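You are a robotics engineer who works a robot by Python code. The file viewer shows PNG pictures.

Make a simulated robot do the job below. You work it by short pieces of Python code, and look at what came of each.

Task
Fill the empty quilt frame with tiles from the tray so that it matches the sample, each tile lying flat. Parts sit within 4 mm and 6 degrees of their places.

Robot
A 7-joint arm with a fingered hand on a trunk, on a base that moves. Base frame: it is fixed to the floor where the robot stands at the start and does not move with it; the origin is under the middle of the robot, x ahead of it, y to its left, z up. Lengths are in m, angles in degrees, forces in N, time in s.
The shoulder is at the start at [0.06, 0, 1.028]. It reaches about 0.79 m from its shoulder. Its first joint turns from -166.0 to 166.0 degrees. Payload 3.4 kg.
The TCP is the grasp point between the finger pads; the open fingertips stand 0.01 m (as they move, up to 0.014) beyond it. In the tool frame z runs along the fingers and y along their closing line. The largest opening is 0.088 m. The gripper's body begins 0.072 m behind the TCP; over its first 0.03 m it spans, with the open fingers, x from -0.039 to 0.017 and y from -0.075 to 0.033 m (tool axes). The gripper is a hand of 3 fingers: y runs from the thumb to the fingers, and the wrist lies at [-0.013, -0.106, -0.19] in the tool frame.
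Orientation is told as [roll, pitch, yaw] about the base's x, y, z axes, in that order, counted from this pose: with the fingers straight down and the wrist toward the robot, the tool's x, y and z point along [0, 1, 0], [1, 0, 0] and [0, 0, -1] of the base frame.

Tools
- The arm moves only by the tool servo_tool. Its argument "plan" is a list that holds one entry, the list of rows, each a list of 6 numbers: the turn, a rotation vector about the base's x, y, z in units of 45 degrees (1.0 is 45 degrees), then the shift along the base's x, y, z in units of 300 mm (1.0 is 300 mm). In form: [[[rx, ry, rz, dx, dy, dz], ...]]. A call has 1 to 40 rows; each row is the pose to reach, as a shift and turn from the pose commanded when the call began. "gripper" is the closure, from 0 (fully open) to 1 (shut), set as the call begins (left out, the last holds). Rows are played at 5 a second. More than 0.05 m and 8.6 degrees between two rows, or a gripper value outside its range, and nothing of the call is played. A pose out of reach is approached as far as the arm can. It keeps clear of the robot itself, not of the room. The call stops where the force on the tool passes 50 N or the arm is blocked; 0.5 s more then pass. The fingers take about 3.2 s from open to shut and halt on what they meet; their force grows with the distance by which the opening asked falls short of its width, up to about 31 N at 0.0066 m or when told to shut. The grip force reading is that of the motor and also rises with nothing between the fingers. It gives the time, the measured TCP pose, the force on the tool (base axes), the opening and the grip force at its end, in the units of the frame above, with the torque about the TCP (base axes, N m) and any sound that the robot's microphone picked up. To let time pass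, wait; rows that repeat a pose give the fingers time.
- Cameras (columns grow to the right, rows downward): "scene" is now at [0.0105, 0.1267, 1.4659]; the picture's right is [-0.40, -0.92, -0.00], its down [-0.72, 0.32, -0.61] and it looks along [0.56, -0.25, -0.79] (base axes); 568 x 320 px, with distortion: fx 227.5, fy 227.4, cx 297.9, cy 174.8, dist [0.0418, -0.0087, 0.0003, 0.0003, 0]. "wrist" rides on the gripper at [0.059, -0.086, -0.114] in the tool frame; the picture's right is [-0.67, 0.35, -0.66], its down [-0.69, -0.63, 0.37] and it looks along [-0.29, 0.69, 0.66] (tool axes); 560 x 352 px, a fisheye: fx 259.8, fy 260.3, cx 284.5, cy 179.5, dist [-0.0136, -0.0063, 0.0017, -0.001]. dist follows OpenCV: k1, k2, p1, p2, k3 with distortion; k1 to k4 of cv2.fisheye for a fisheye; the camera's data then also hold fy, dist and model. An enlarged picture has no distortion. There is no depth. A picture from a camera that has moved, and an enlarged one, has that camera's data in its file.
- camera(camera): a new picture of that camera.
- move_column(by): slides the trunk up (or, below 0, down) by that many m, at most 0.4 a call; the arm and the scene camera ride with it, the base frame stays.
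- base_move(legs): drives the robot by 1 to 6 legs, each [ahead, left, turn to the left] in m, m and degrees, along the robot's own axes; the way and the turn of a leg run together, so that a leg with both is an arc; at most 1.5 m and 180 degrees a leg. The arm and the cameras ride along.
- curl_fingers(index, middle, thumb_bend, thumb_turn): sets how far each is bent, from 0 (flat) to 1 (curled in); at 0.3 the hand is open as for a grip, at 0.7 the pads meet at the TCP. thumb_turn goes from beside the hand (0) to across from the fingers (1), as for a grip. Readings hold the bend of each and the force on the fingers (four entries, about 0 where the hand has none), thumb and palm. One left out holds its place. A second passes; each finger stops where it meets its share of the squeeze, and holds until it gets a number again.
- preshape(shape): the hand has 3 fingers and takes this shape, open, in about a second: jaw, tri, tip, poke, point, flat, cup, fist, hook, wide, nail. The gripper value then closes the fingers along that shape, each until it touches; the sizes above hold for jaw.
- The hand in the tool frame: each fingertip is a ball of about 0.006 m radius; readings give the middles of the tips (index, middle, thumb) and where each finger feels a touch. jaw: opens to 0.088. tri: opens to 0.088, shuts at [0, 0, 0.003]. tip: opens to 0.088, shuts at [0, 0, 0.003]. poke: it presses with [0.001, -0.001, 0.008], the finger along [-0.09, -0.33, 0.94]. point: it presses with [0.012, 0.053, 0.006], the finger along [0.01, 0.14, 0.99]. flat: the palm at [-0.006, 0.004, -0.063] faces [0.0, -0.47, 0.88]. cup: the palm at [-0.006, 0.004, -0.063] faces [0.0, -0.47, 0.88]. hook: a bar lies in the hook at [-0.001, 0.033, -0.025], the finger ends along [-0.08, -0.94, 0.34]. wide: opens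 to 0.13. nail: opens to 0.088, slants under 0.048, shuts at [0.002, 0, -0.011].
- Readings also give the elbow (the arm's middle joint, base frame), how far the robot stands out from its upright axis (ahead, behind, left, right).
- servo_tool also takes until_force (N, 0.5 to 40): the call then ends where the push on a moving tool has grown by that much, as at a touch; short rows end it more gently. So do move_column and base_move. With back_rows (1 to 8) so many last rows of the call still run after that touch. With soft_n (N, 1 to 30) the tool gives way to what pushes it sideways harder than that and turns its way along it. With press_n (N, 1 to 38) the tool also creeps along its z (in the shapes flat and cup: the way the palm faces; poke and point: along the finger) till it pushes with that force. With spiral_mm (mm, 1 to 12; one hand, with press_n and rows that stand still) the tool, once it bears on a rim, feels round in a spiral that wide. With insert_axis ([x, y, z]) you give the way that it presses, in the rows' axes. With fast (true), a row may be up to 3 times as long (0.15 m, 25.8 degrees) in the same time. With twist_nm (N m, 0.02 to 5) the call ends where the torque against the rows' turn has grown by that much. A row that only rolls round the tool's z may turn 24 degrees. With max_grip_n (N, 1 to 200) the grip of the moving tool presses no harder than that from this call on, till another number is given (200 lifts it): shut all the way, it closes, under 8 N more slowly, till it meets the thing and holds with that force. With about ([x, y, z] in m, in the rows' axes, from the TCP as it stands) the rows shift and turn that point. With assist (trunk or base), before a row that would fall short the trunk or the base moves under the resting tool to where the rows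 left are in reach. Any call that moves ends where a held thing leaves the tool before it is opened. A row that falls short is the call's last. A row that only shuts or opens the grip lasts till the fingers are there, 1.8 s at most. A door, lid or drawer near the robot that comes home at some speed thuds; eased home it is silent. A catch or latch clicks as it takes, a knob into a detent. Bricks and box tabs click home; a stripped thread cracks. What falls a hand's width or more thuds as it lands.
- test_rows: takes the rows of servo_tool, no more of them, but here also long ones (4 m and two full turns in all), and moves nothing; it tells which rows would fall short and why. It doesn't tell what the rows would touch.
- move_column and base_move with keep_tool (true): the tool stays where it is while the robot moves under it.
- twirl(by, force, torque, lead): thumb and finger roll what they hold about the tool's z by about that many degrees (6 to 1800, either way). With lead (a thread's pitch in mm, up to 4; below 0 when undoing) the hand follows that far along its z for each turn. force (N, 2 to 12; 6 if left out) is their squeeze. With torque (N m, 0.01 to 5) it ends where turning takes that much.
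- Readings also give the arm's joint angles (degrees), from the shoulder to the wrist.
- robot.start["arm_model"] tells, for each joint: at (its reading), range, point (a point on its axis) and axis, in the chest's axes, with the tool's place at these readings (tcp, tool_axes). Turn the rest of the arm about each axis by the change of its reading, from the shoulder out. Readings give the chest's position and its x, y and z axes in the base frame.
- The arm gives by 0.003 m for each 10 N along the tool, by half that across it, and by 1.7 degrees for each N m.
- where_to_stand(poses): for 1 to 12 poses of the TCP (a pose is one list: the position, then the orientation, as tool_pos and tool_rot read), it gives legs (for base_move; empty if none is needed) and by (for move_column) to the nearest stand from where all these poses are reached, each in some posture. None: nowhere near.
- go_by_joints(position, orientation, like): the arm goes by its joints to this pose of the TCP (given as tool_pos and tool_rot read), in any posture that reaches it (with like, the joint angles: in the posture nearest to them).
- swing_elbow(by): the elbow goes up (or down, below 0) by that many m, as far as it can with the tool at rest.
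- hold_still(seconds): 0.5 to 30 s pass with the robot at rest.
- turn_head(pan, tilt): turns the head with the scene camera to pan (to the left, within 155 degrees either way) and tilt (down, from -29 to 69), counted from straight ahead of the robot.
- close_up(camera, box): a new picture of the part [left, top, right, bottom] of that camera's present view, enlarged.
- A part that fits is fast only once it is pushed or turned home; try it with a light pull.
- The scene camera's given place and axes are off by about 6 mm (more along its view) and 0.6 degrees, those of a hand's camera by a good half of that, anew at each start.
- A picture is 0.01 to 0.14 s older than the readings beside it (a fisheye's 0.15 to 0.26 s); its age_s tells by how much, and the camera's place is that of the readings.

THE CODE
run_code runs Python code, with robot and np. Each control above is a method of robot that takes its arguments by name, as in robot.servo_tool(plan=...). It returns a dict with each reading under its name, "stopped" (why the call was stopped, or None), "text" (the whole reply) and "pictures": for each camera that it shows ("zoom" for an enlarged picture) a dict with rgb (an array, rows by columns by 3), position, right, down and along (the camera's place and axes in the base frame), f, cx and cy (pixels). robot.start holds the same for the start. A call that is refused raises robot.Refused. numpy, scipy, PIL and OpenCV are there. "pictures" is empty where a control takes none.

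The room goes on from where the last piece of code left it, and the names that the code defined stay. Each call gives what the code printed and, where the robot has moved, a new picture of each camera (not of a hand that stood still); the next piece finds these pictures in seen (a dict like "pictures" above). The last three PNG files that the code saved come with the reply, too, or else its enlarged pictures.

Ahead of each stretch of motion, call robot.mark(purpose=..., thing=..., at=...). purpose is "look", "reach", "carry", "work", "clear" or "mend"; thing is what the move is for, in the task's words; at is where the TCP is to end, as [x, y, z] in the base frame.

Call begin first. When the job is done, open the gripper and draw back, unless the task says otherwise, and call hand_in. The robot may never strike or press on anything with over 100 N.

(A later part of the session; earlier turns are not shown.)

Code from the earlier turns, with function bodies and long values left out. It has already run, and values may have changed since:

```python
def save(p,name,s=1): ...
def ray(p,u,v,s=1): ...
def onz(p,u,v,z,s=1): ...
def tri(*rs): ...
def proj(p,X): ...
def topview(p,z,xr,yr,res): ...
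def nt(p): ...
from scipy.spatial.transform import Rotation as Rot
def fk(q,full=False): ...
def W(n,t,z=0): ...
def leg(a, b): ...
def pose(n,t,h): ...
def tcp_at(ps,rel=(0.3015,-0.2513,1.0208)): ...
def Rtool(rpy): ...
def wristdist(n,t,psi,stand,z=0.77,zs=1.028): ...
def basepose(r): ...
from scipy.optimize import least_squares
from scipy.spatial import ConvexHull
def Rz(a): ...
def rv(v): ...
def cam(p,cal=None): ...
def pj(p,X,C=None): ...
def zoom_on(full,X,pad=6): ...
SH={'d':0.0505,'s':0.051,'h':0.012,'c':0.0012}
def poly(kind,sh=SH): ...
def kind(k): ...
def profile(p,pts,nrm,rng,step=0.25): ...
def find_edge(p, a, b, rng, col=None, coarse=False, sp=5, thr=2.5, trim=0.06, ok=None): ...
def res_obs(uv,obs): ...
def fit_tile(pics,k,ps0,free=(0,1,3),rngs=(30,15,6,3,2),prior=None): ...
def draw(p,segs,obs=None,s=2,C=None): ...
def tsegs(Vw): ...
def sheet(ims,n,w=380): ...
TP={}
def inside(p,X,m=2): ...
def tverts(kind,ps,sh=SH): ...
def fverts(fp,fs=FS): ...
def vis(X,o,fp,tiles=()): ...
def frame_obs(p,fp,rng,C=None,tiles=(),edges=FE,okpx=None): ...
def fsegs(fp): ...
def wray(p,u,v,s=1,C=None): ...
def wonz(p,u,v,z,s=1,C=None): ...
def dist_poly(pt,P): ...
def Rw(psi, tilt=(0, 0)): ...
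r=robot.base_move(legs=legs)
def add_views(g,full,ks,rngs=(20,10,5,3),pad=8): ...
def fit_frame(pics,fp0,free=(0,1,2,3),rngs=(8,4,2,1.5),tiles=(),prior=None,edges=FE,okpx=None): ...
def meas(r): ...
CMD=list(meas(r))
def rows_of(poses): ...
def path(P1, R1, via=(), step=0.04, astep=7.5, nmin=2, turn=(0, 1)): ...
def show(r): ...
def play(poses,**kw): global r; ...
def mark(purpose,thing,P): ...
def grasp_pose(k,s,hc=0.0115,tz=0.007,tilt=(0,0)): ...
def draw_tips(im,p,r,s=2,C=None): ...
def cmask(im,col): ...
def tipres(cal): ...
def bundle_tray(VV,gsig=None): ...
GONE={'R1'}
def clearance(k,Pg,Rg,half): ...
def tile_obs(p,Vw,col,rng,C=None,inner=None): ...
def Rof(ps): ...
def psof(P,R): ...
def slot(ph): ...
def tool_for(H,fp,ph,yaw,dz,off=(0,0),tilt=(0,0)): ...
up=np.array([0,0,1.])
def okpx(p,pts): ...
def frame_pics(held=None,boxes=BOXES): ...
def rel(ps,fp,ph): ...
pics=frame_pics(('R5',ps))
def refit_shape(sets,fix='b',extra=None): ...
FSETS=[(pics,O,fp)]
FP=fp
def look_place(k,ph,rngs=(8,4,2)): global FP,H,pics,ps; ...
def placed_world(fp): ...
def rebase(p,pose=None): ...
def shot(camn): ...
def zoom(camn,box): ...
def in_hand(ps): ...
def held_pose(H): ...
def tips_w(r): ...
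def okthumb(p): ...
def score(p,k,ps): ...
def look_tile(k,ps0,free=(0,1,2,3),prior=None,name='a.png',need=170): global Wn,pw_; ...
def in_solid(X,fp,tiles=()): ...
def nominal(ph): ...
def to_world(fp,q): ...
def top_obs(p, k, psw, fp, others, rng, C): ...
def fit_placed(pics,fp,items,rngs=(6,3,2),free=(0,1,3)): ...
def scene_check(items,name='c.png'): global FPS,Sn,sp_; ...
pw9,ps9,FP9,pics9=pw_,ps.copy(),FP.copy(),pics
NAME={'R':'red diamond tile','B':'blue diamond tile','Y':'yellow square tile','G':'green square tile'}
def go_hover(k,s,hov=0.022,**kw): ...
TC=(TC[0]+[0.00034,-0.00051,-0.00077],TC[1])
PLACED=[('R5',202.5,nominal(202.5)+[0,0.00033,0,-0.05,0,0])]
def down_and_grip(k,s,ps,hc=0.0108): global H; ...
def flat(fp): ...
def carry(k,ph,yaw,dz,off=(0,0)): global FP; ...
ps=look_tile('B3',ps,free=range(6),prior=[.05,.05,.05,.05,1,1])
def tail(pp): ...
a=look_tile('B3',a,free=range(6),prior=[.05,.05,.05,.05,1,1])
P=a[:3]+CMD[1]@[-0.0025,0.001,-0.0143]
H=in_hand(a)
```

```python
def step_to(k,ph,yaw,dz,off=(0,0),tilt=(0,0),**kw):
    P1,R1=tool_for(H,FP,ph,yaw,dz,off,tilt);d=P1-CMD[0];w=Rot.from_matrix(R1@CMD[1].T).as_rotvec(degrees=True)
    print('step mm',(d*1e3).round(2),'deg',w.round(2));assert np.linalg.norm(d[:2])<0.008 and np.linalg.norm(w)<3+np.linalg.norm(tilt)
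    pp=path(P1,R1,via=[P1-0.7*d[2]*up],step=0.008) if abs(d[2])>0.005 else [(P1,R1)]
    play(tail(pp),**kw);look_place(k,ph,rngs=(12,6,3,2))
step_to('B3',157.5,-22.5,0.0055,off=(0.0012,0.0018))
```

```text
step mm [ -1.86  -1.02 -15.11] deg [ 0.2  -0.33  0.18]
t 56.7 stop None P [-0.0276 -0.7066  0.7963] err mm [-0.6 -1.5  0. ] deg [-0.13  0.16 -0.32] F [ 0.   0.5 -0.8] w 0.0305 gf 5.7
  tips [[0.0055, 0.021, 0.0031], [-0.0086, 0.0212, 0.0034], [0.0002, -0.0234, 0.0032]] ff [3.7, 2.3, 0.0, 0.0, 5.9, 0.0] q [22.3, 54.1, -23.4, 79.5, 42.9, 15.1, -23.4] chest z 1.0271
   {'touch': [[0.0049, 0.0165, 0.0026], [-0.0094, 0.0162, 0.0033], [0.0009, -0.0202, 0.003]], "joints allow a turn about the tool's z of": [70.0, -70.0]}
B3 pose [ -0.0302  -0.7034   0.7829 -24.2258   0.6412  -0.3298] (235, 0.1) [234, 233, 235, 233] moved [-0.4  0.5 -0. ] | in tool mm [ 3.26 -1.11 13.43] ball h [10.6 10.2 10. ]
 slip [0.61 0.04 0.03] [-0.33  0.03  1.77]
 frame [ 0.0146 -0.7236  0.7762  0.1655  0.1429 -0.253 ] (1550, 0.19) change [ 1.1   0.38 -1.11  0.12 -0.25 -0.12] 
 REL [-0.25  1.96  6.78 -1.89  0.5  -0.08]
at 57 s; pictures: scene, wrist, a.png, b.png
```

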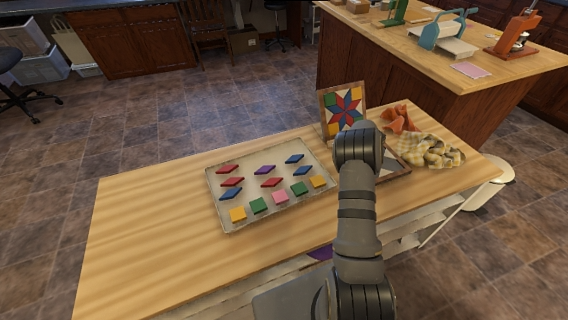

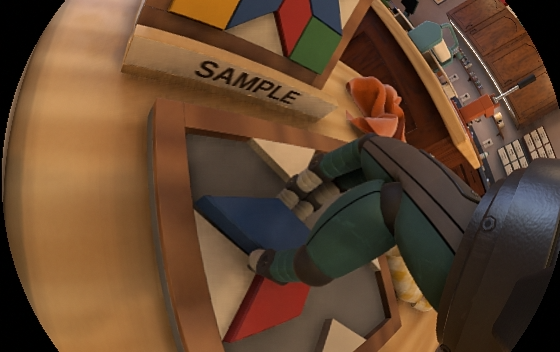

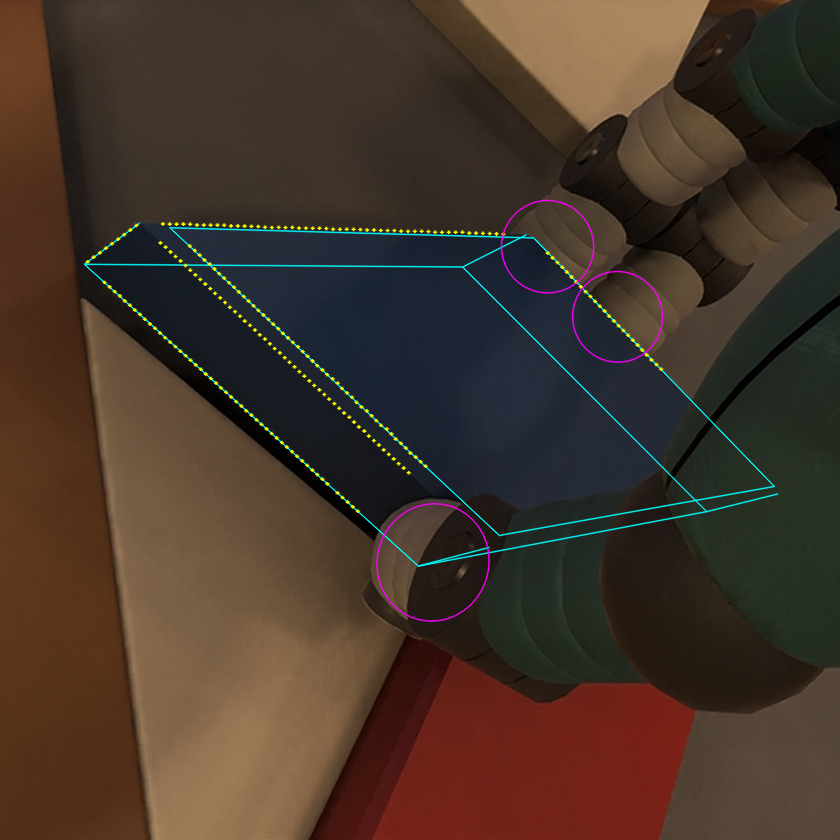

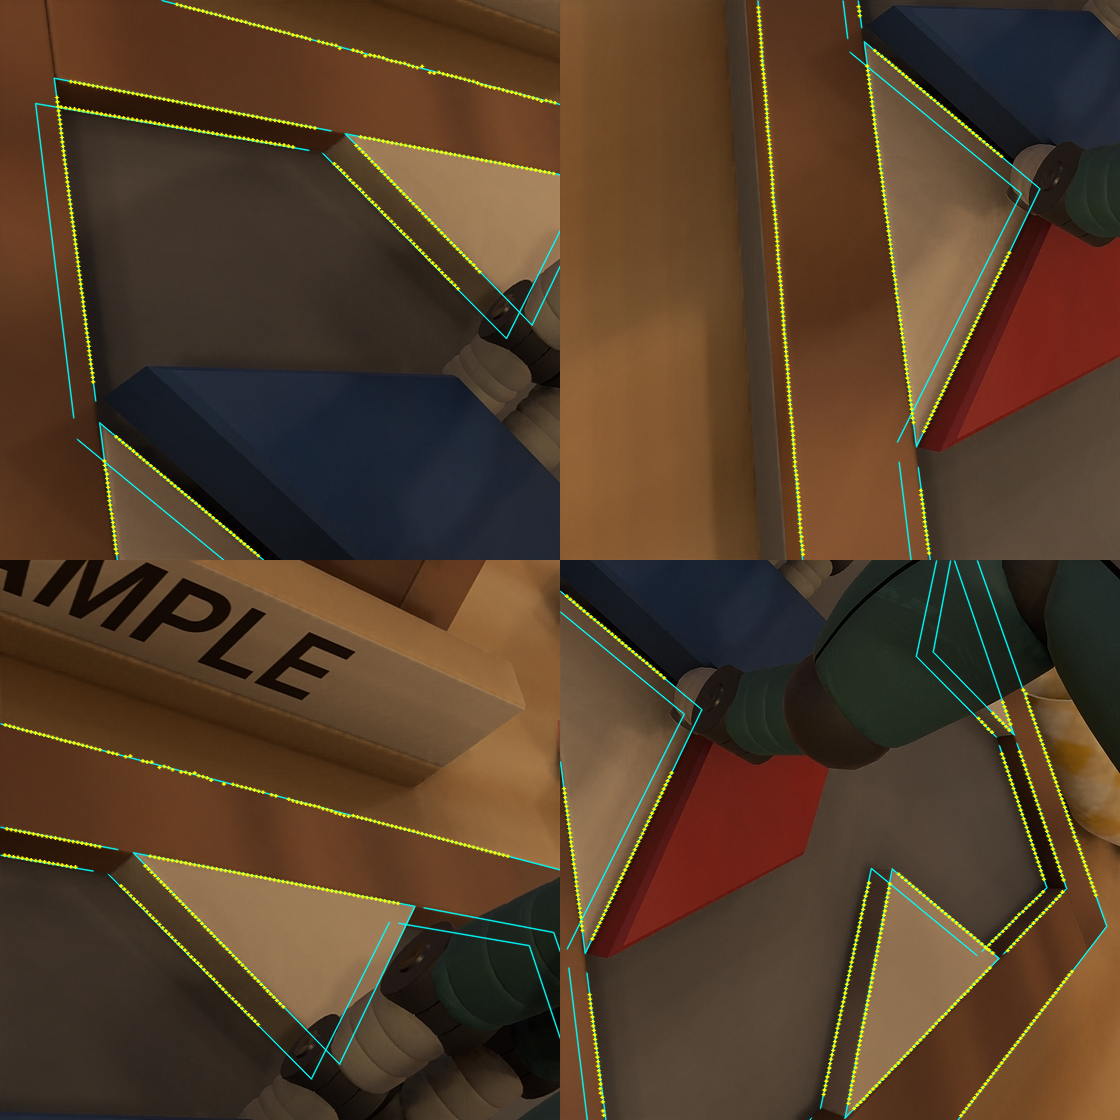

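```python
out,OO=fit_placed(pics,FP,PLACED,rngs=(12,6,3,2))
p=zoom('wrist',[235,238,300,300]);save(np.clip(p['rgb']*1.8,0,255).astype(np.uint8),'a.png',1.6)
```

```text
R5 202.5 [ 0.51 -0.53  0.04] 179 0.04 [(4, 0), (5, 4), (10, 9)]
at 57 s; pictures: a.png
```

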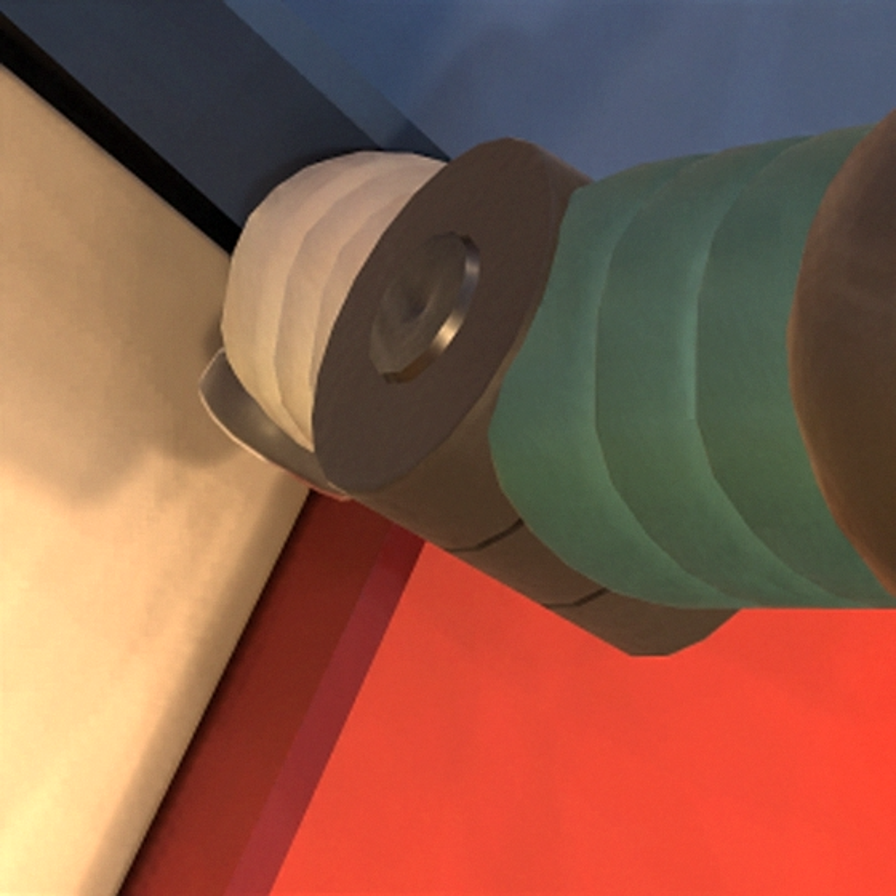

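```python
out,OO=fit_placed(FSETS[-2][0],FSETS[-2][2],PLACED,rngs=(12,6,3,2))
out,OO=fit_placed(pics9,FP9,PLACED,rngs=(12,6,3,2)) if not [p.pop('hide') for p in pics9] is None else 0
```

```text
R5 202.5 [ 0.4  -0.53  0.02] 198 0.03 [(4, 0), (5, 4), (10, 9)]
   R5 202.5 [ 0.17  0.36 -0.05] 380 0.09 [(0, 4), (1, 0), (4, 7)]
at 57 s; pictures: none, as the robot has not moved
```

```python
p=zoom('wrist',[215,265,315,350])
Vw=tverts('d',to_world(FP,PLACED[0][2]))
segs=[(Vw[b+i],Vw[b+(i+1)%4]) for b in (4,8) for i in range(4)]
q=dict(p);q['rgb']=np.clip(p['rgb']*1.6,0,255).astype(np.uint8)
save(draw(q,segs+fsegs(FP)),'a.png');print(p['f'])
```

```text
1199.0
at 57 s; pictures: a.png
```

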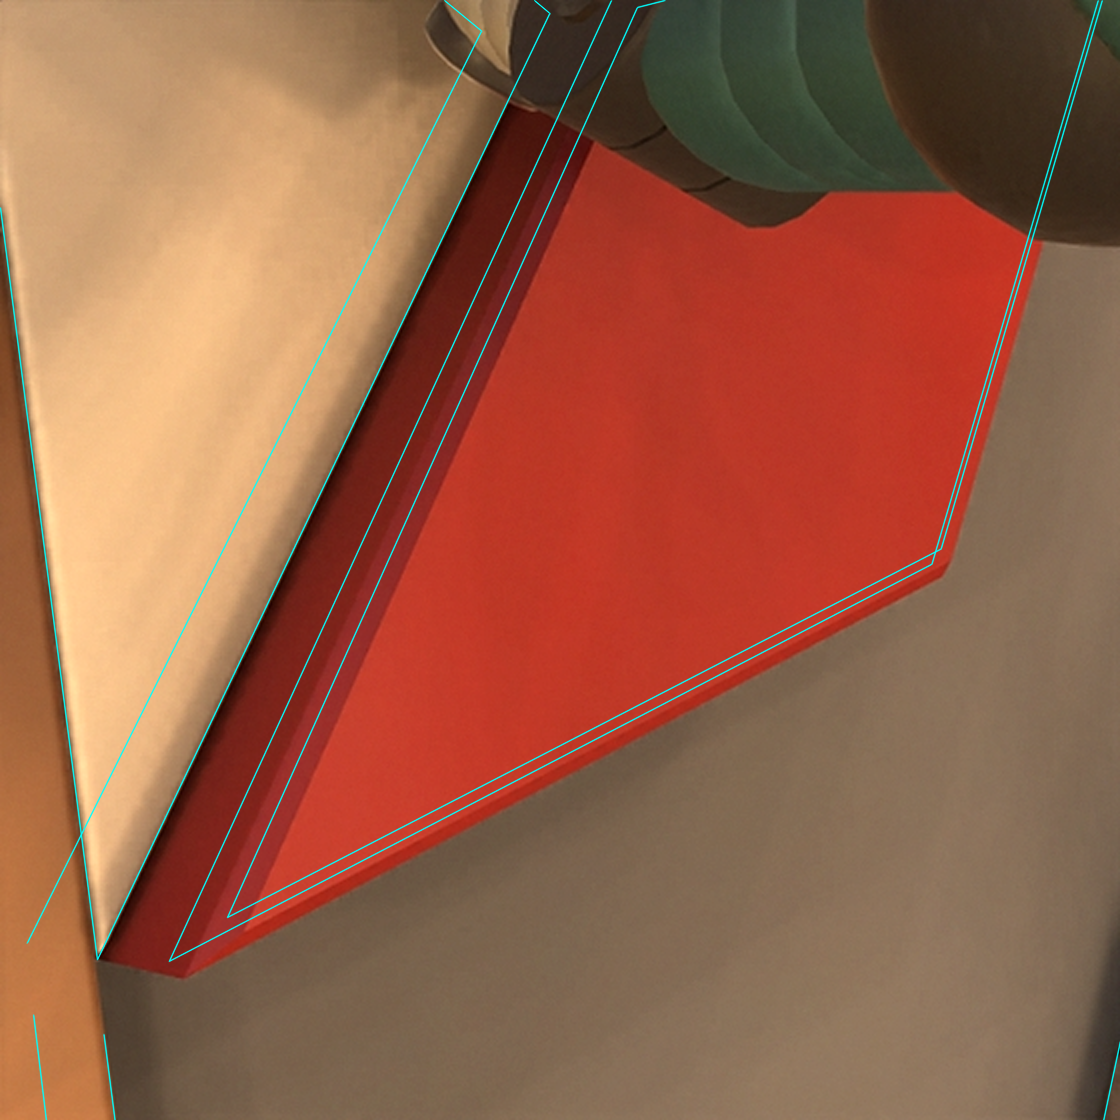

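```python
def top_obs(p,k,psw,fp,others,rng,C):
    Vw=tverts(kind(k),psw);uv=pj(p,Vw,C);obs=[];dep=(Vw-C[0])@C[1][:,2]
    if dep.min()<0.02: return obs
    hv=ConvexHull(uv).vertices;he=[(i,j,True) for i,j in zip(hv,np.roll(hv,-1))];hs={frozenset(e[:2]) for e in he}
    if p['f']/dep.mean()*1e-3>3.5 and rng<=3:
        for a in range(4):
            b=(a+1)%4
            for lo in (0,4):
                i,j=lo+4+a,lo+4+b
                n=np.cross(Vw[lo+b]-Vw[lo+a],Vw[i]-Vw[lo+a]);n/=np.linalg.norm(n);d=C[0]-Vw[i];d/=np.linalg.norm(d)
                if frozenset((i,j)) not in hs and n@d>0.35: he.append((i,j,False))
    for i,j,sil in he:
        def ok(t,pts):
            t=t/dep[j]/((1-t)/dep[i]+t/dep[j]);return vis(Vw[i]+t[:,None]*(Vw[j]-Vw[i]),C[0],fp,others)&okpx(p,pts)
        q=find_edge(p,uv[i],uv[j],rng,k[0] if sil else None,ok=ok,sp=3,thr=2.5 if sil else 1.2)
        if len(q): obs.append((i,j,q))
    return obs
for c in SH: SH[c]/=1.006
SETS=[(pics9+[pw9],FP9),(FSETS[-2][0],FSETS[-2][2]),(pics+[p],FP)]
q=nominal(202.5)+[-0.0003,-0.0003,0.0009,0,0,0];scl=1.0
for rng in (3,2):
    OO=[[top_obs(pp_,'R5',to_world(fp,q),fp,[],rng,cam(pp_)) for pp_ in pcs] for pcs,fp in SETS]
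    def f(x):
        a=q+np.r_[x[:3]*1e-3,x[3],0,0];sh=dict(SH,d=SH['d']+x[4]*1e-3,h=SH['h']+x[5]*1e-3)
        return np.concatenate([res_obs(pj(pp_,tverts('d',to_world(fp,a),sh)),o) for (pcs,fp),O in zip(SETS,OO) for pp_,o in zip(pcs,O)])
    s=least_squares(f,np.zeros(6),loss='cauchy',f_scale=0.5);x=s.x
    q=q+np.r_[x[:3]*1e-3,x[3],0,0];SH['d']+=x[4]*1e-3;SH['h']+=x[5]*1e-3
    print((q-nominal(202.5))*[1e3,1e3,1e3,1,1,1],SH,len(s.fun),np.median(abs(s.fun)))
```

```text
[-0.3822 -0.4244  1.1836 -0.0005  0.      0.    ] {'d': np.float64(0.050708184317629676), 's': np.float64(0.05105626137629584), 'h': np.float64(0.01465308494894902), 'c': np.float64(0.0009537392227711367), 'e': np.float64(0.0015333078886696353)} 2554 0.09320305794846168
[-0.3827 -0.4239  1.1833 -0.0004  0.      0.    ] {'d': np.float64(0.050707781053638865), 's': np.float64(0.05105626137629584), 'h': np.float64(0.01465484456360165), 'c': np.float64(0.0009537392227711367), 'e': np.float64(0.0015333078886696353)} 2551 0.09643757034119475
at 57 s; pictures: none, as the robot has not moved
```

```python
SP=0.05185;SH['s']=0.0510;Z0=0.00118;TC=(TC[0]+[-0.0005,0.00078,0.00118],TC[1])
def slot(ph):
    rad=SP*np.cos(np.pi/8) if ph%45 else SP*(1+np.sqrt(.5))
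    return np.array([rad*np.cos(np.radians(ph)),rad*np.sin(np.radians(ph)),Z0])
PLACED=[('R5',202.5,q)];print((q-nominal(202.5))*1e3)
look_place('B3',157.5)
step_to('B3',157.5,-22.5,0.0048,off=(-0.0001,0.0002))
```

```text
[-0.5363 -0.4876  0.0033 -0.3928  0.      0.    ]
B3 pose [ -0.0303  -0.7034   0.7829 -24.1954   0.6968  -0.2868] (235, 0.1) [233, 233, 232, 232] moved [-0.1 -0.   0.1] | in tool mm [ 3.33 -1.19 13.34] ball h [10.5 10.1  9.9]
 slip [ 0.06 -0.08 -0.09] [-0.01  0.07 -0.03]
 frame [ 0.0155 -0.7233  0.775   0.1663  0.1419 -0.2525] (1552, 0.18) change [ 0.91  0.22 -1.18  0.   -0.    0.  ] 
 REL [-1.4   1.8   6.87 -1.86  0.55 -0.04]
step mm [ 1.37 -1.35 -2.05] deg [-0.56  0.02  1.86]
t 57.4 stop None P [-0.0265 -0.7069  0.794 ] err mm [-0.8 -0.5 -0.2] deg [-0.13 -0.16  0.02] F [-0.9 -0.3  2.5] w 0.0304 gf 6.2
  tips [[0.0055, 0.021, 0.0031], [-0.0093, 0.0204, 0.0033], [0.0002, -0.0234, 0.0032]] ff [3.4, 2.2, 0.0, 0.1, 7.2, 0.1] q [23.9, 54.1, -21.6, 79.0, 42.4, 15.1, -26.0] chest z 1.0272
   {'touch': [[0.0051, 0.0182, 0.0024], [-0.0091, 0.0165, 0.0035], [0.0011, -0.021, 0.004]], "joints allow a turn about the tool's z of": [70.0, -70.0]}
B3 pose [ -0.0283  -0.7046   0.7801 -22.871    0.1217  -0.9447] (236, 0.16) [226, 226, 224, 227] moved [ 0.7  0.4 -0.8] | in tool mm [ 3.1  -0.48 14.15] ball h [11.1 10.9 10.9]
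 slip [-0.23  0.71  0.81] [-0.46 -0.52  0.54]
 frame [ 0.016  -0.7242  0.7761  0.3031  0.1959  0.0163] (1435, 0.2) change [ 0.47 -0.83  1.04  0.14  0.05  0.27] 
 REL [ 0.11  1.5   2.72 -0.67 -0.08 -0.96]
at 57 s; pictures: scene, wrist, a.png, b.png
```

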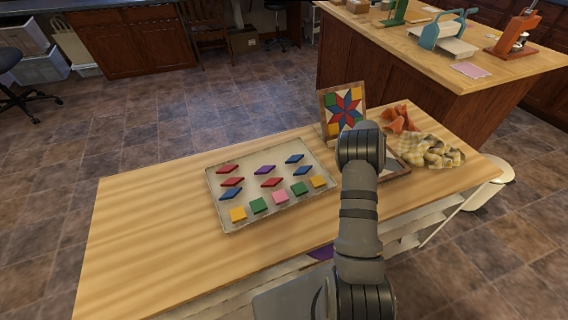

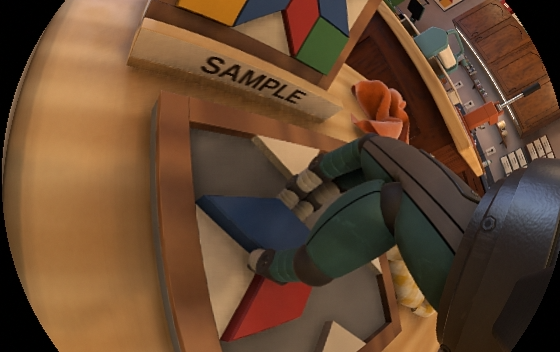

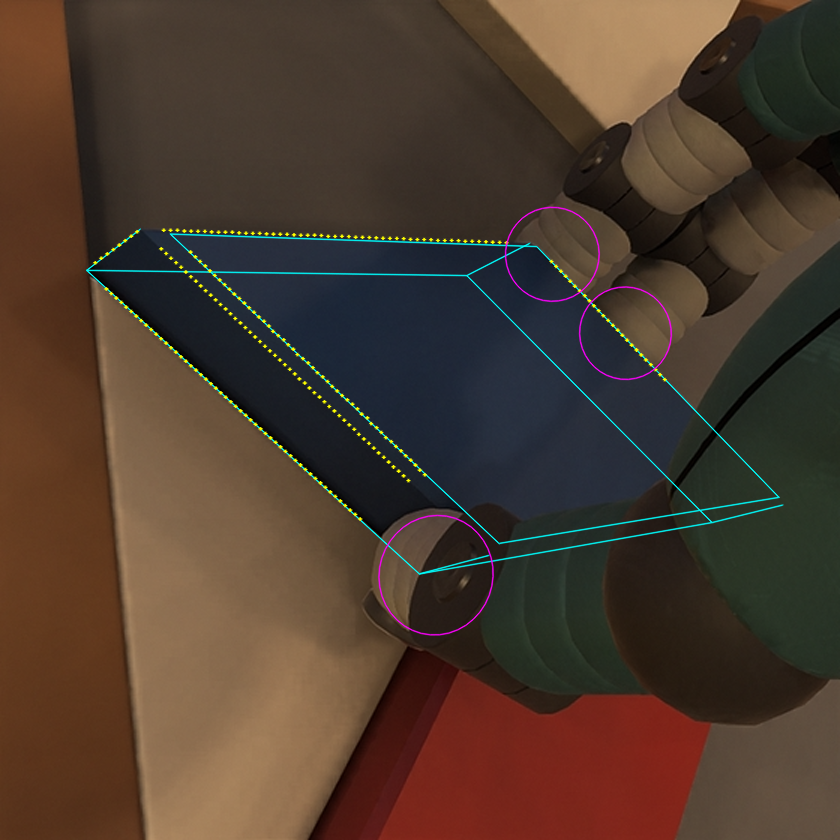

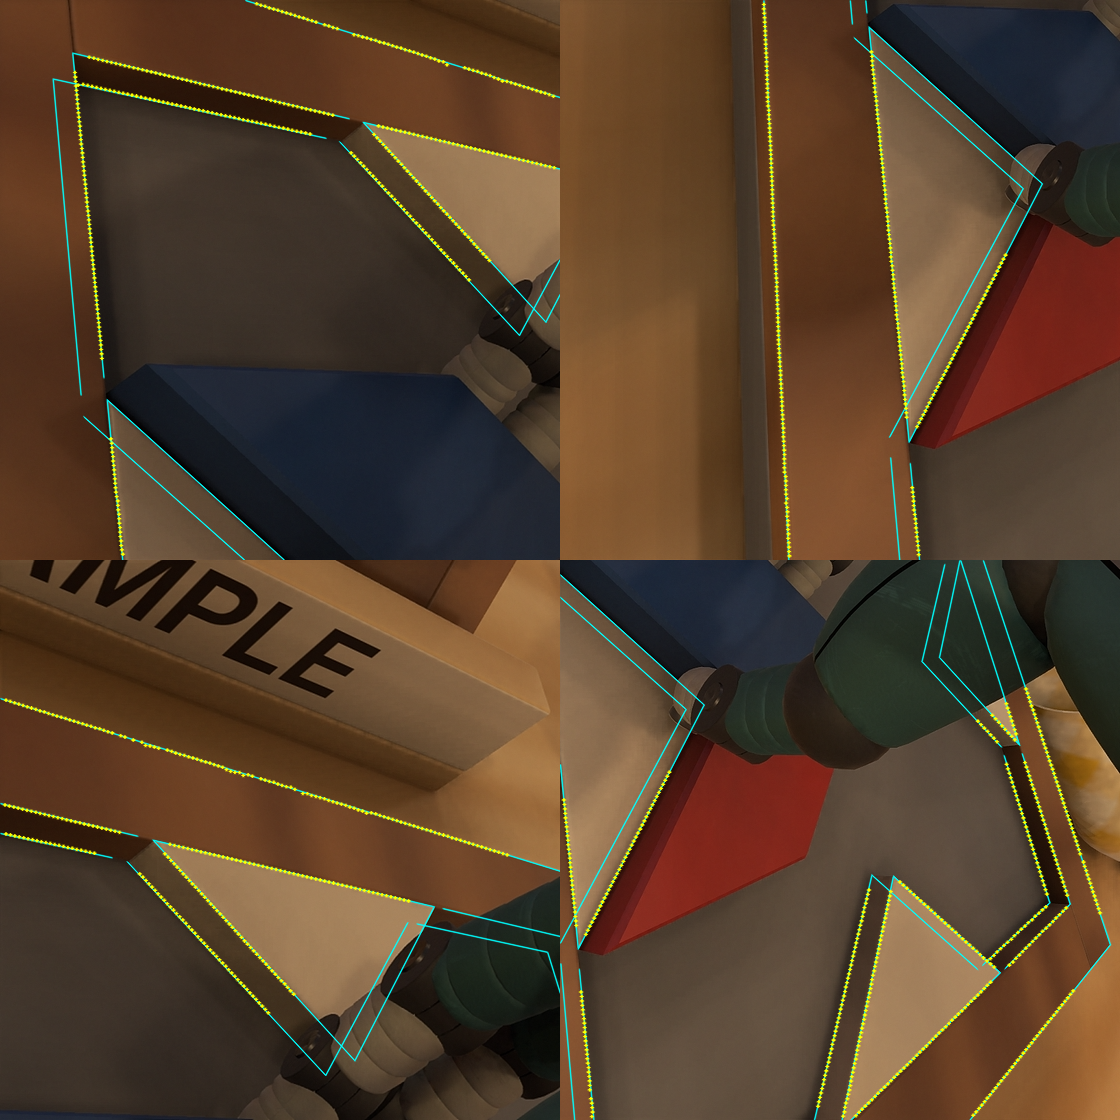

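```python
def tile_obs(p,Vw,col,rng,C=None,inner=None):
    C=C or cam(p);uv=pj(p,Vw,C);hv=ConvexHull(uv).vertices;obs=[];he=set();dep=(Vw-C[0])@C[1][:,2]
    def mk(i,j):
        def ok(t,pts):
            v=p['ok'](pts) if 'ok' in p else np.ones(len(pts),bool)
            if 'occ' in p:
                t=t/dep[j]/((1-t)/dep[i]+t/dep[j]);v&=vis(Vw[i]+t[:,None]*(Vw[j]-Vw[i])-0.0018*up,C[0],*p['occ'])
            return v
        return ok
    for i,j in zip(hv,np.roll(hv,-1)):
        he|={(i,j),(j,i)}
        q=find_edge(p,uv[i],uv[j],rng,col,ok=mk(i,j))
        if len(q): obs.append((i,j,q))
    pxmm=p['f']/np.linalg.norm(Vw.mean(0)-C[0])*1e-3
    if inner is None: inner=rng<=3 and pxmm>4
    if inner:
        for a in range(4):
            b=(a+1)%4
            for lo in (0,4):
                i,j=lo+4+a,lo+4+b
                n=np.cross(Vw[lo+b]-Vw[lo+a],Vw[i]-Vw[lo+a]);n/=np.linalg.norm(n);d=C[0]-Vw[i];d/=np.linalg.norm(d)
                if (i,j) in he or n@d<0.3: continue
                q=find_edge(p,uv[i],uv[j],rng,thr=1.2,ok=mk(i,j))
                if len(q):
                    q=q[cmask(p['flt'][q[:,1].round().astype(int).clip(0,p['flt'].shape[0]-1),q[:,0].round().astype(int).clip(0,p['flt'].shape[1]-1)],col)]
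                    if len(q): obs.append((i,j,q))
    return obs
def look_tile(k,ps0,free=range(6),prior=[.05,.05,.05,.05,1,1],name='a.png',need=130,occ=None):
    global Wn,pw_
    if len(ps0)==4: ps0=np.r_[ps0,0,0]
    Wn=shot('wrist');Vw=tverts(kind(k),ps0)
    pw_=zoom_on(Wn,np.vstack([Vw,tips_w(r)]),10);pw_['ok']=okthumb(pw_);cands=[]
    if occ: pw_['occ']=occ
    for stages in ([],[((0,1),(24,12)),((0,1,3),(12,6))],[((0,1),(24,12)),((0,1,2,3),(16,10,6))],[((0,1),(24,12)),((0,1,2,3),(16,10)),(free,(10,6))]):
        a=ps0
        for fr,rg in stages: a=fit_tile([pw_],k,a,free=fr,rngs=rg,prior=[0.3]*len(fr))[0]
        a,O,q=fit_tile([pw_],k,a,free=free,rngs=(3,3,2),prior=prior);cands.append((score(pw_,k,a),a,O,q))
    best=max(c[0] for c in cands);sc,ps,O,q=[c for c in cands if c[0]>=best-3][0]
    save(draw_tips(draw(pw_,tsegs(tverts(kind(k),ps)),O,1.5),pw_,r,1.5) if False else draw_tips(draw(pw_,tsegs(tverts(kind(k),ps)),O[0],1.3),pw_,r,1.3),name)
    P,R=CMD;print(k,'pose',ps,q,[c[0] for c in cands],'moved',((ps-ps0)[:3]*1e3).round(1),'| in tool mm',((ps[:3]-P)@R*1e3).round(2),'ball h',((tips_w(r)[:,2]-ps[2])*1e3).round(1))
    assert sc>=need,'poor tile fit'
    return ps
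def look_place(k,ph,rngs=(12,6,3,2),pic=False):
    global ps,FP,H,pics,REL
    pics=frame_pics((k,held_pose(H)));tl=placed_world(FP);top=[(0,1),(2,3),(4,5),(10,11),(11,12),(10,12)]
    fp,O,q=fit_frame(pics,FP,free=(0,1,2,3),rngs=rngs[:-1],okpx=okpx,tiles=tl,edges=top)
    fp,O,q=fit_frame(pics,fp,free=range(6),rngs=(4,3,rngs[-1]),okpx=okpx,tiles=placed_world(fp),prior=[.01,.01,.01,.01,2,2])
    if pic or q[1]>0.3: save(sheet([draw(p,fsegs(fp),o,1) for p,o in zip(pics,O)],2,560),'b.png')
    print(' frame',fp,q,'change',((fp-FP)*[1e3,1e3,1e3,1,1,1]).round(2));assert q[1]<0.3 and q[0]>500,'poor frame fit';FP=fp
    ps=look_tile(k,held_pose(H),prior=[.1,.3,.3,.05,.3,.3],occ=(FP,placed_world(FP)));H2=in_hand(ps)
    print(' slip',((H2[0]-H[0])*1e3).round(2),Rot.from_matrix(H2[1]@H[1].T).as_rotvec(degrees=True).round(2));H=H2
    REL=rel(ps,fp,ph);print(' REL',REL)
H=(np.array([3.33,-1.19,13.34])*1e-3,rv([0.46,0.52,0])@H[1])
look_place('B3',157.5)
```

```text
frame [ 0.016  -0.7242  0.7761  0.3021  0.1979  0.0153] (1440, 0.21) change [-0. -0.  0. -0.  0. -0.]
B3 pose [ -0.0293  -0.705    0.7812 -22.6001   0.0674  -0.078 ] (185, 0.1) [182, 182, 183, 182] moved [-0.3 -0.1  0.3] | in tool mm [ 3.53 -1.47 13.02] ball h [10.   9.8  9.7]
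 slip [ 0.2  -0.28 -0.32] [ 0.17  0.08 -0.27]
 REL [-0.88  1.08  3.84 -0.4  -0.13 -0.09]
at 57 s; pictures: a.png
```

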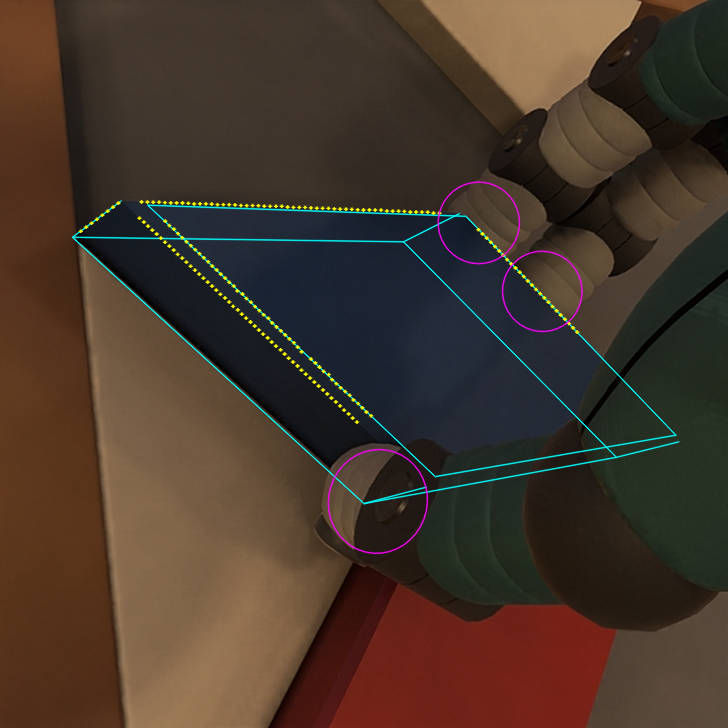

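```python
step_to('B3',157.5,-22.5,0.0051,off=(-0.0002,0.0002))
```

```text
step mm [ 0.72 -0.88  1.25] deg [0.13 0.09 0.4 ]
t 58.1 stop None P [-0.028  -0.7081  0.7956] err mm [-3.1 -0.8  0.1] deg [-0.11 -0.25 -0.18] F [-0.  -0.3 -1. ] w 0.0299 gf 6.3
  tips [[0.0052, 0.0202, 0.0027], [-0.0093, 0.0204, 0.0033], [-0.0001, -0.0238, 0.0024]] ff [3.5, 2.7, 0.0, 0.0, 6.1, 0.1] q [24.6, 53.7, -20.9, 79.3, 42.4, 15.1, -27.0] chest z 1.0271
   {'touch': [[0.0051, 0.0176, 0.0027], [-0.0091, 0.0153, 0.004], [0.0004, -0.0204, 0.0025]], "joints allow a turn about the tool's z of": [70.0, -70.0]}
 frame [ 0.016  -0.724   0.7766  0.2592  0.3059  0.061 ] (1428, 0.21) change [ 0.01  0.16  0.53 -0.04  0.11  0.05]
B3 pose [ -0.0285  -0.7063   0.7825 -21.0288   0.3427  -0.3088] (182, 0.1) [179, 179, 179, 179] moved [ 0.1 -0.3  0. ] | in tool mm [ 3.2  -1.64 13.01] ball h [10.4  9.7 10.5]
 slip [-0.32 -0.17 -0.01] [-0.32 -0.14 -1.17]
 REL [-0.11 -0.33  4.51  1.21  0.04 -0.37]
at 58 s; pictures: scene, wrist, a.png
```

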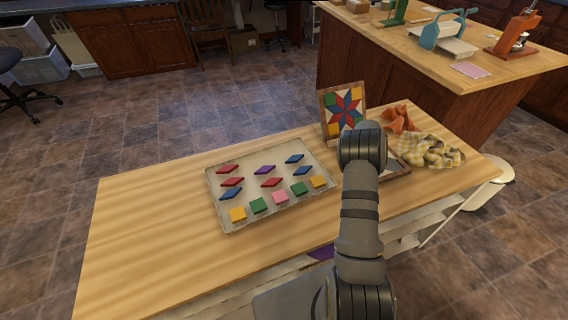

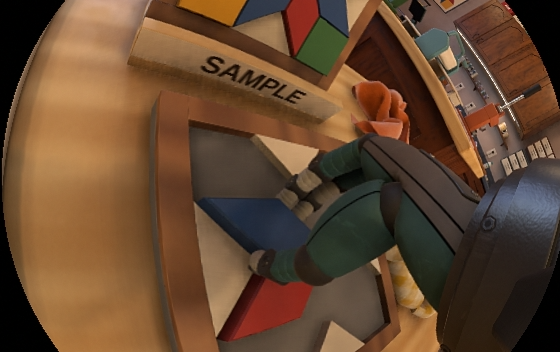

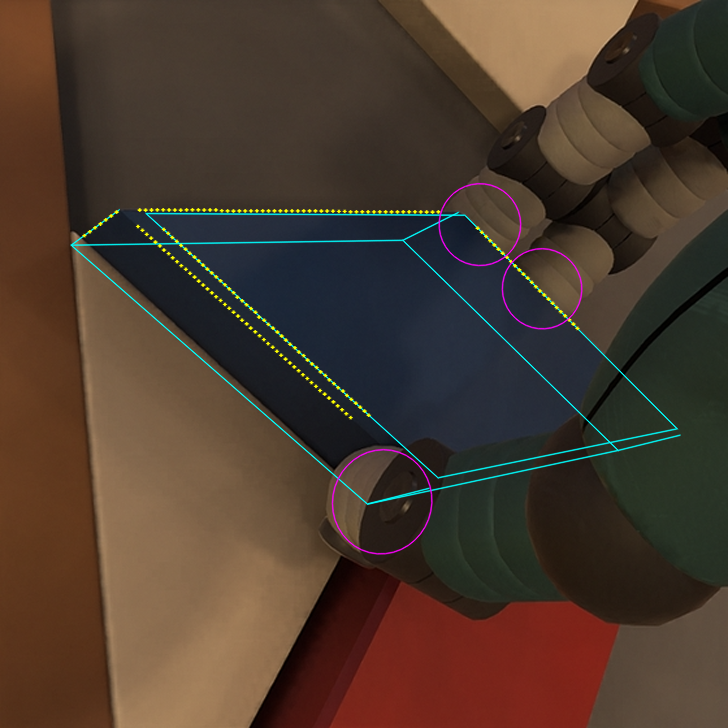

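```python
step_to('B3',157.5,-22.4,0.0047,off=(-0.0002,0.0))
out,OO=fit_placed(pics,FP,PLACED,rngs=(12,6,3,2))
```

```text
step mm [-0.03  0.27  0.17] deg [-0.03  0.38 -1.11]
t 59.0 stop None P [-0.0262 -0.7082  0.7956] err mm [-1.1 -1.2 -0. ] deg [ 0.04 -0.05  0.13] F [ 0.4 -0.7  0.2] w 0.0299 gf 6.3
  tips [[0.0052, 0.0202, 0.0027], [-0.0091, 0.0208, 0.0026], [-0.0001, -0.0238, 0.0024]] ff [3.2, 2.8, 0.0, 0.0, 6.0, 0.0] q [24.0, 53.8, -21.8, 79.1, 42.5, 15.6, -25.5] chest z 1.0271
   {'touch': [[0.0047, 0.0158, 0.0039], [-0.0083, 0.0165, 0.0043], [-0.0003, -0.0203, 0.0034]], "joints allow a turn about the tool's z of": [70.0, -70.0]}
 frame [ 0.0154 -0.7246  0.7759 -0.0753  0.0796 -0.0498] (1473, 0.19) change [-0.63 -0.55 -0.76 -0.33 -0.23 -0.11]
B3 pose [ -0.0281  -0.7058   0.7822 -21.781    0.5326  -0.1268] (194, 0.11) [193, 193, 193, 181] moved [ 0.4  0.1 -0.5] | in tool mm [ 3.01 -1.25 13.49] ball h [10.8 10.8 11.1]
 slip [-0.19  0.39  0.47] [-0.29  0.02 -0.36]
 REL [ 0.73  0.42  5.15  0.79  0.45 -0.08]
   R5 202.5 [ 1.33 -2.68 -0.45] 607 0.11 [(0, 3), (4, 0), (5, 4), (7, 4), (10, 9), (11, 8)]
at 59 s; pictures: scene, wrist, a.png
```

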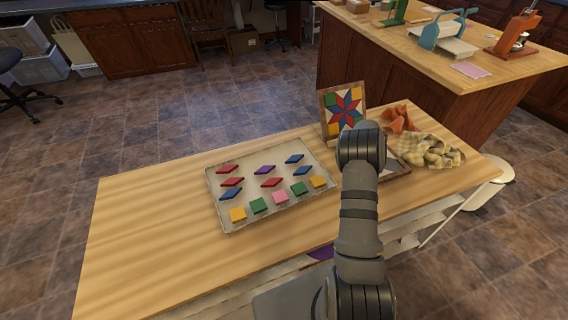

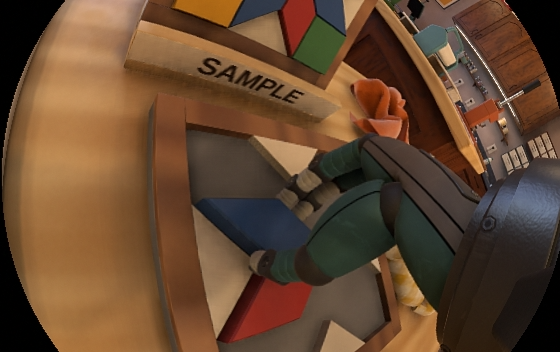

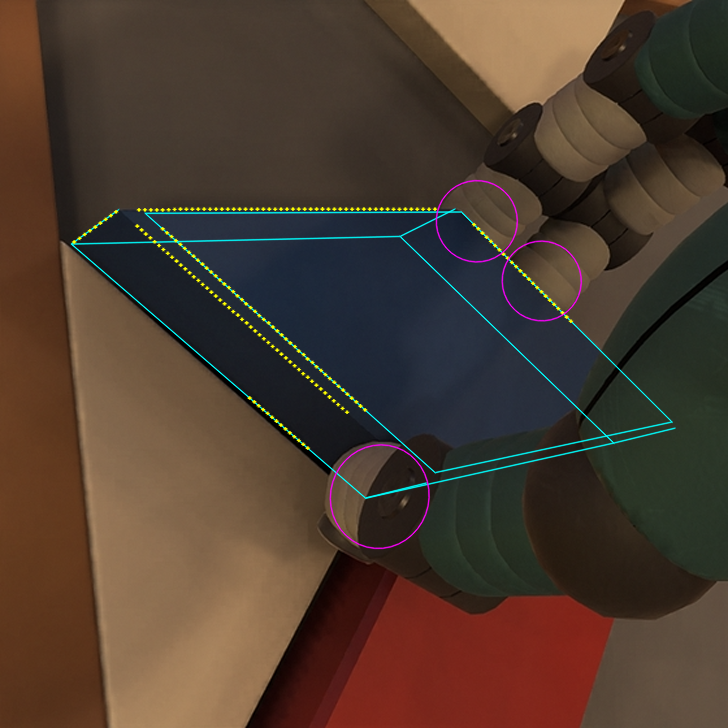

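```python
PLACED=out
def release(k,ph,g=0.42):
    global PLACED
    mark('clear',NAME[k[0]],CMD[0]+0.04*up)
    play([tuple(CMD)],gripper=g)
    q=nominal(ph)+[REL[0]*1e-3,REL[1]*1e-3,0,REL[3],0,0];PLACED=PLACED+[(k,ph,q)]
def wrist_check(name='b.png',free=(0,1,3),rngs=(12,6,3,2)):
    global FP,pics
    pics=frame_pics();top=[(0,1),(2,3),(4,5),(10,11),(11,12),(10,12)]
    fp,O,q=fit_frame(pics,FP,free=(0,1,2,3),rngs=(12,6,3),okpx=okpx,tiles=placed_world(FP),edges=top)
    fp,O,q=fit_frame(pics,fp,free=range(6),rngs=(4,3,2),okpx=okpx,tiles=placed_world(fp),prior=[.01,.01,.01,.01,2,2])
    print(' frame',fp,q,'change',((fp-FP)*[1e3,1e3,1e3,1,1,1]).round(2));FP=fp
    out,OO=fit_placed(pics,FP,PLACED,rngs=rngs,free=free);segs=[]
    for k,_,q in out: Vw=tverts(kind(k),to_world(fp,q));segs+=[(Vw[8+i],Vw[8+(i+1)%4]) for i in range(4)]
    save(sheet([draw(dict(p,rgb=np.clip(p['rgb']*1.4,0,255).astype(np.uint8)),segs,None,1) for p in pics],2,500),name);return out
release('B3',157.5)
PLACED=wrist_check()
```

```text
t 60.3 stop None P [-0.0262 -0.7083  0.7958] err mm [-1.2 -1.3  0.2] deg [ 0.04 -0.05  0.13] F [0.3 1.  0.5] w 0.0535 gf 0.0
  tips [[0.005, 0.0312, 0.0038], [-0.0091, 0.0308, 0.0044], [0.0004, -0.0338, 0.0032]] ff [0.0, 0.1, 0.0, 0.1, 0.0, 0.0] q [24.0, 53.8, -21.8, 79.2, 42.5, 15.6, -25.5] chest z 1.0271
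   {'mean force': [0.25, -0.16, 0.07], "joints allow a turn about the tool's z of": [70.0, -70.0]}
 frame [ 0.0157 -0.7241  0.7754 -0.1014  0.0728 -0.0287] (1548, 0.2) change [ 0.37  0.48 -0.43 -0.03 -0.01  0.02]
   R5 202.5 [ 1.33 -2.7  -0.45] 585 0.1 [(0, 3), (4, 0), (5, 4), (7, 4), (10, 9), (11, 8)]
   B3 157.5 [ 0.9  -0.31 -0.09] 630 0.13 [(0, 4), (4, 5), (4, 7), (8, 9), (11, 10)]
at 60 s; pictures: scene, wrist, b.png
```

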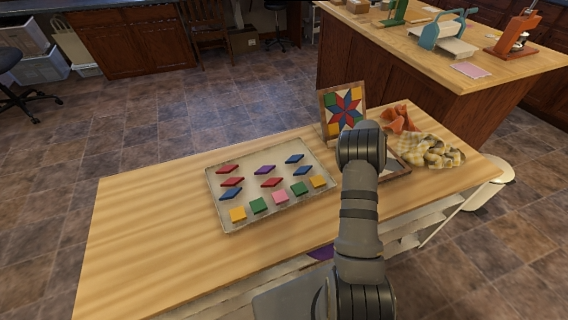

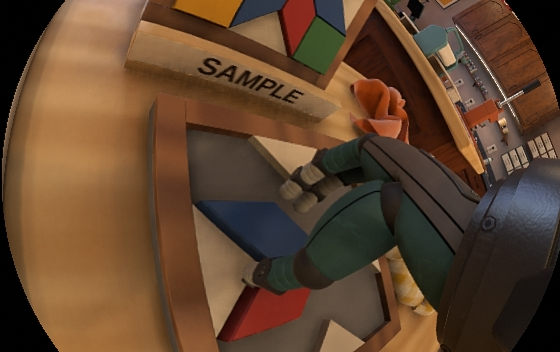

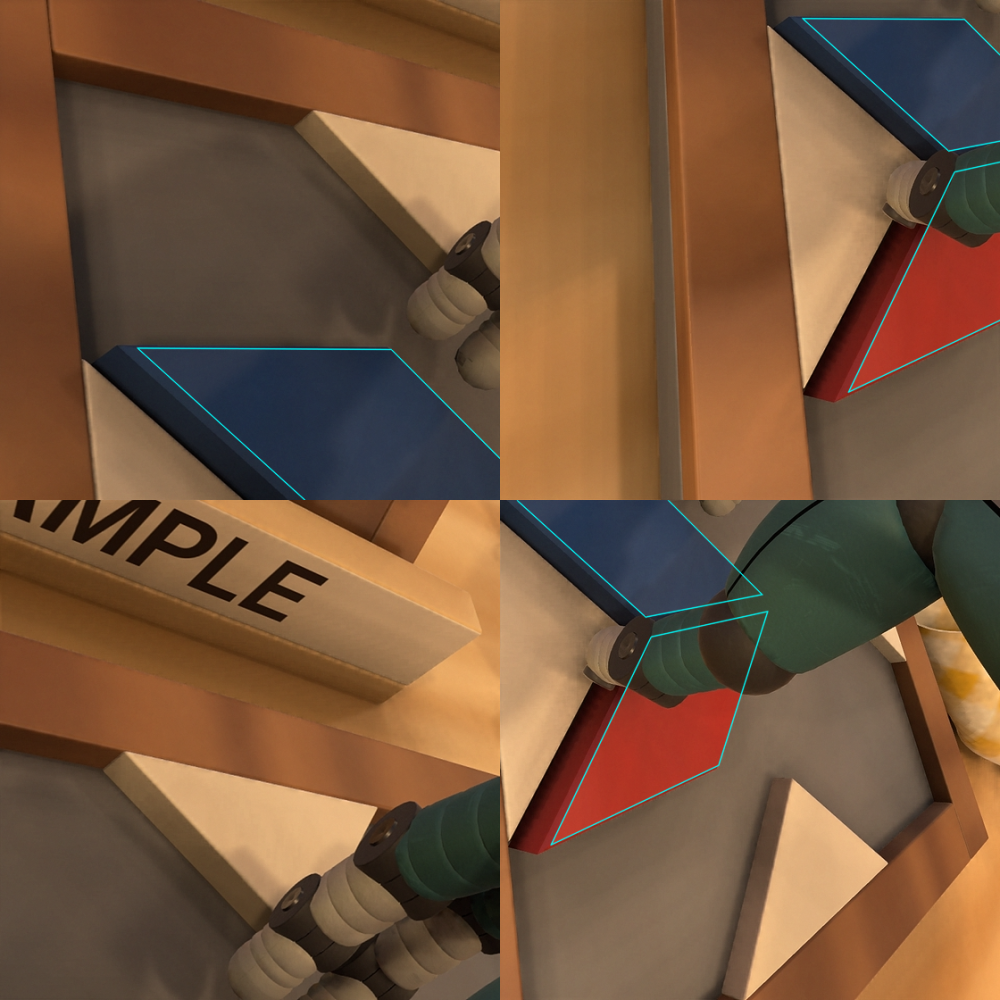

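```python
OFF=np.array([0.0015,0.001,-0.0015])   # commanded minus tray map
def go_hover(k,s,t,hov=0.02,**kw):
    Rg=Rw(TP[k][3]+s);Rg=rv([0.3,0,0])@Rg;Pg=TP[k][:3]+OFF+Rg@[t,0.001,-0.0143];Ph=Pg+hov*up
    pp=tail(path(Ph,Rg,via=[CMD[0]+0.05*up,CMD[0]+0.09*up,Ph+0.09*up,Ph+0.05*up],turn=(0.1,0.9)))
    tx=robot.test_rows(plan=[rows_of(pp+[(Pg,Rg)])])['text'];assert tx.startswith('every row is in reach'),tx
    mark('reach',NAME[k[0]],Pg);play(pp,**kw)
    return look_tile(k,np.r_[TP[k][:3]+OFF,TP[k][3],0.3,0])
ps=go_hover('R4',-22.5,0.0)
out=scene_check(PLACED)
```

```text
t 64.9 stop None P [-0.5548 -0.5368  0.7977] err mm [-0.4 -1.9 -1.2] deg [-0.59 -0.22 -0.02] F [ 1.7 -0.6 -0.3] w 0.0533 gf 0.0
  tips [[0.0054, 0.0324, 0.0035], [-0.009, 0.0317, 0.0036], [-0.0005, -0.0314, 0.0029]] ff [0.0, 0.0, 0.1, 0.0, 0.0, 0.0] q [-34.3, 79.9, -47.7, 37.8, 26.9, 42.5, 37.2] chest z 1.0277
   {"joints allow a turn about the tool's z of": [10.0, -60.0]}
R4 pose [-0.5556 -0.5363  0.7653  3.9587  0.6318  0.068 ] (244, 0.07) [244, 244, 244, 244] moved [-0.9 -0.6  0.7] | in tool mm [ 0.61 -1.95 33.57] ball h [30.2 30.1 30.5]
scene frame [ 0.012  -0.724   0.7785 -0.0466  0.      0.    ] (678, 0.12) 1581.3
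   R5 202.5 [ 1.45 -2.65 -0.47] 100 0.07 [(0, 4), (1, 0), (4, 7), (5, 1), (6, 5), (11, 10)]
   B3 157.5 [ 0.96 -0.43 -0.13] 55 0.03 [(8, 11), (11, 10)]
at 65 s; pictures: scene, wrist, a.png, c.png
```

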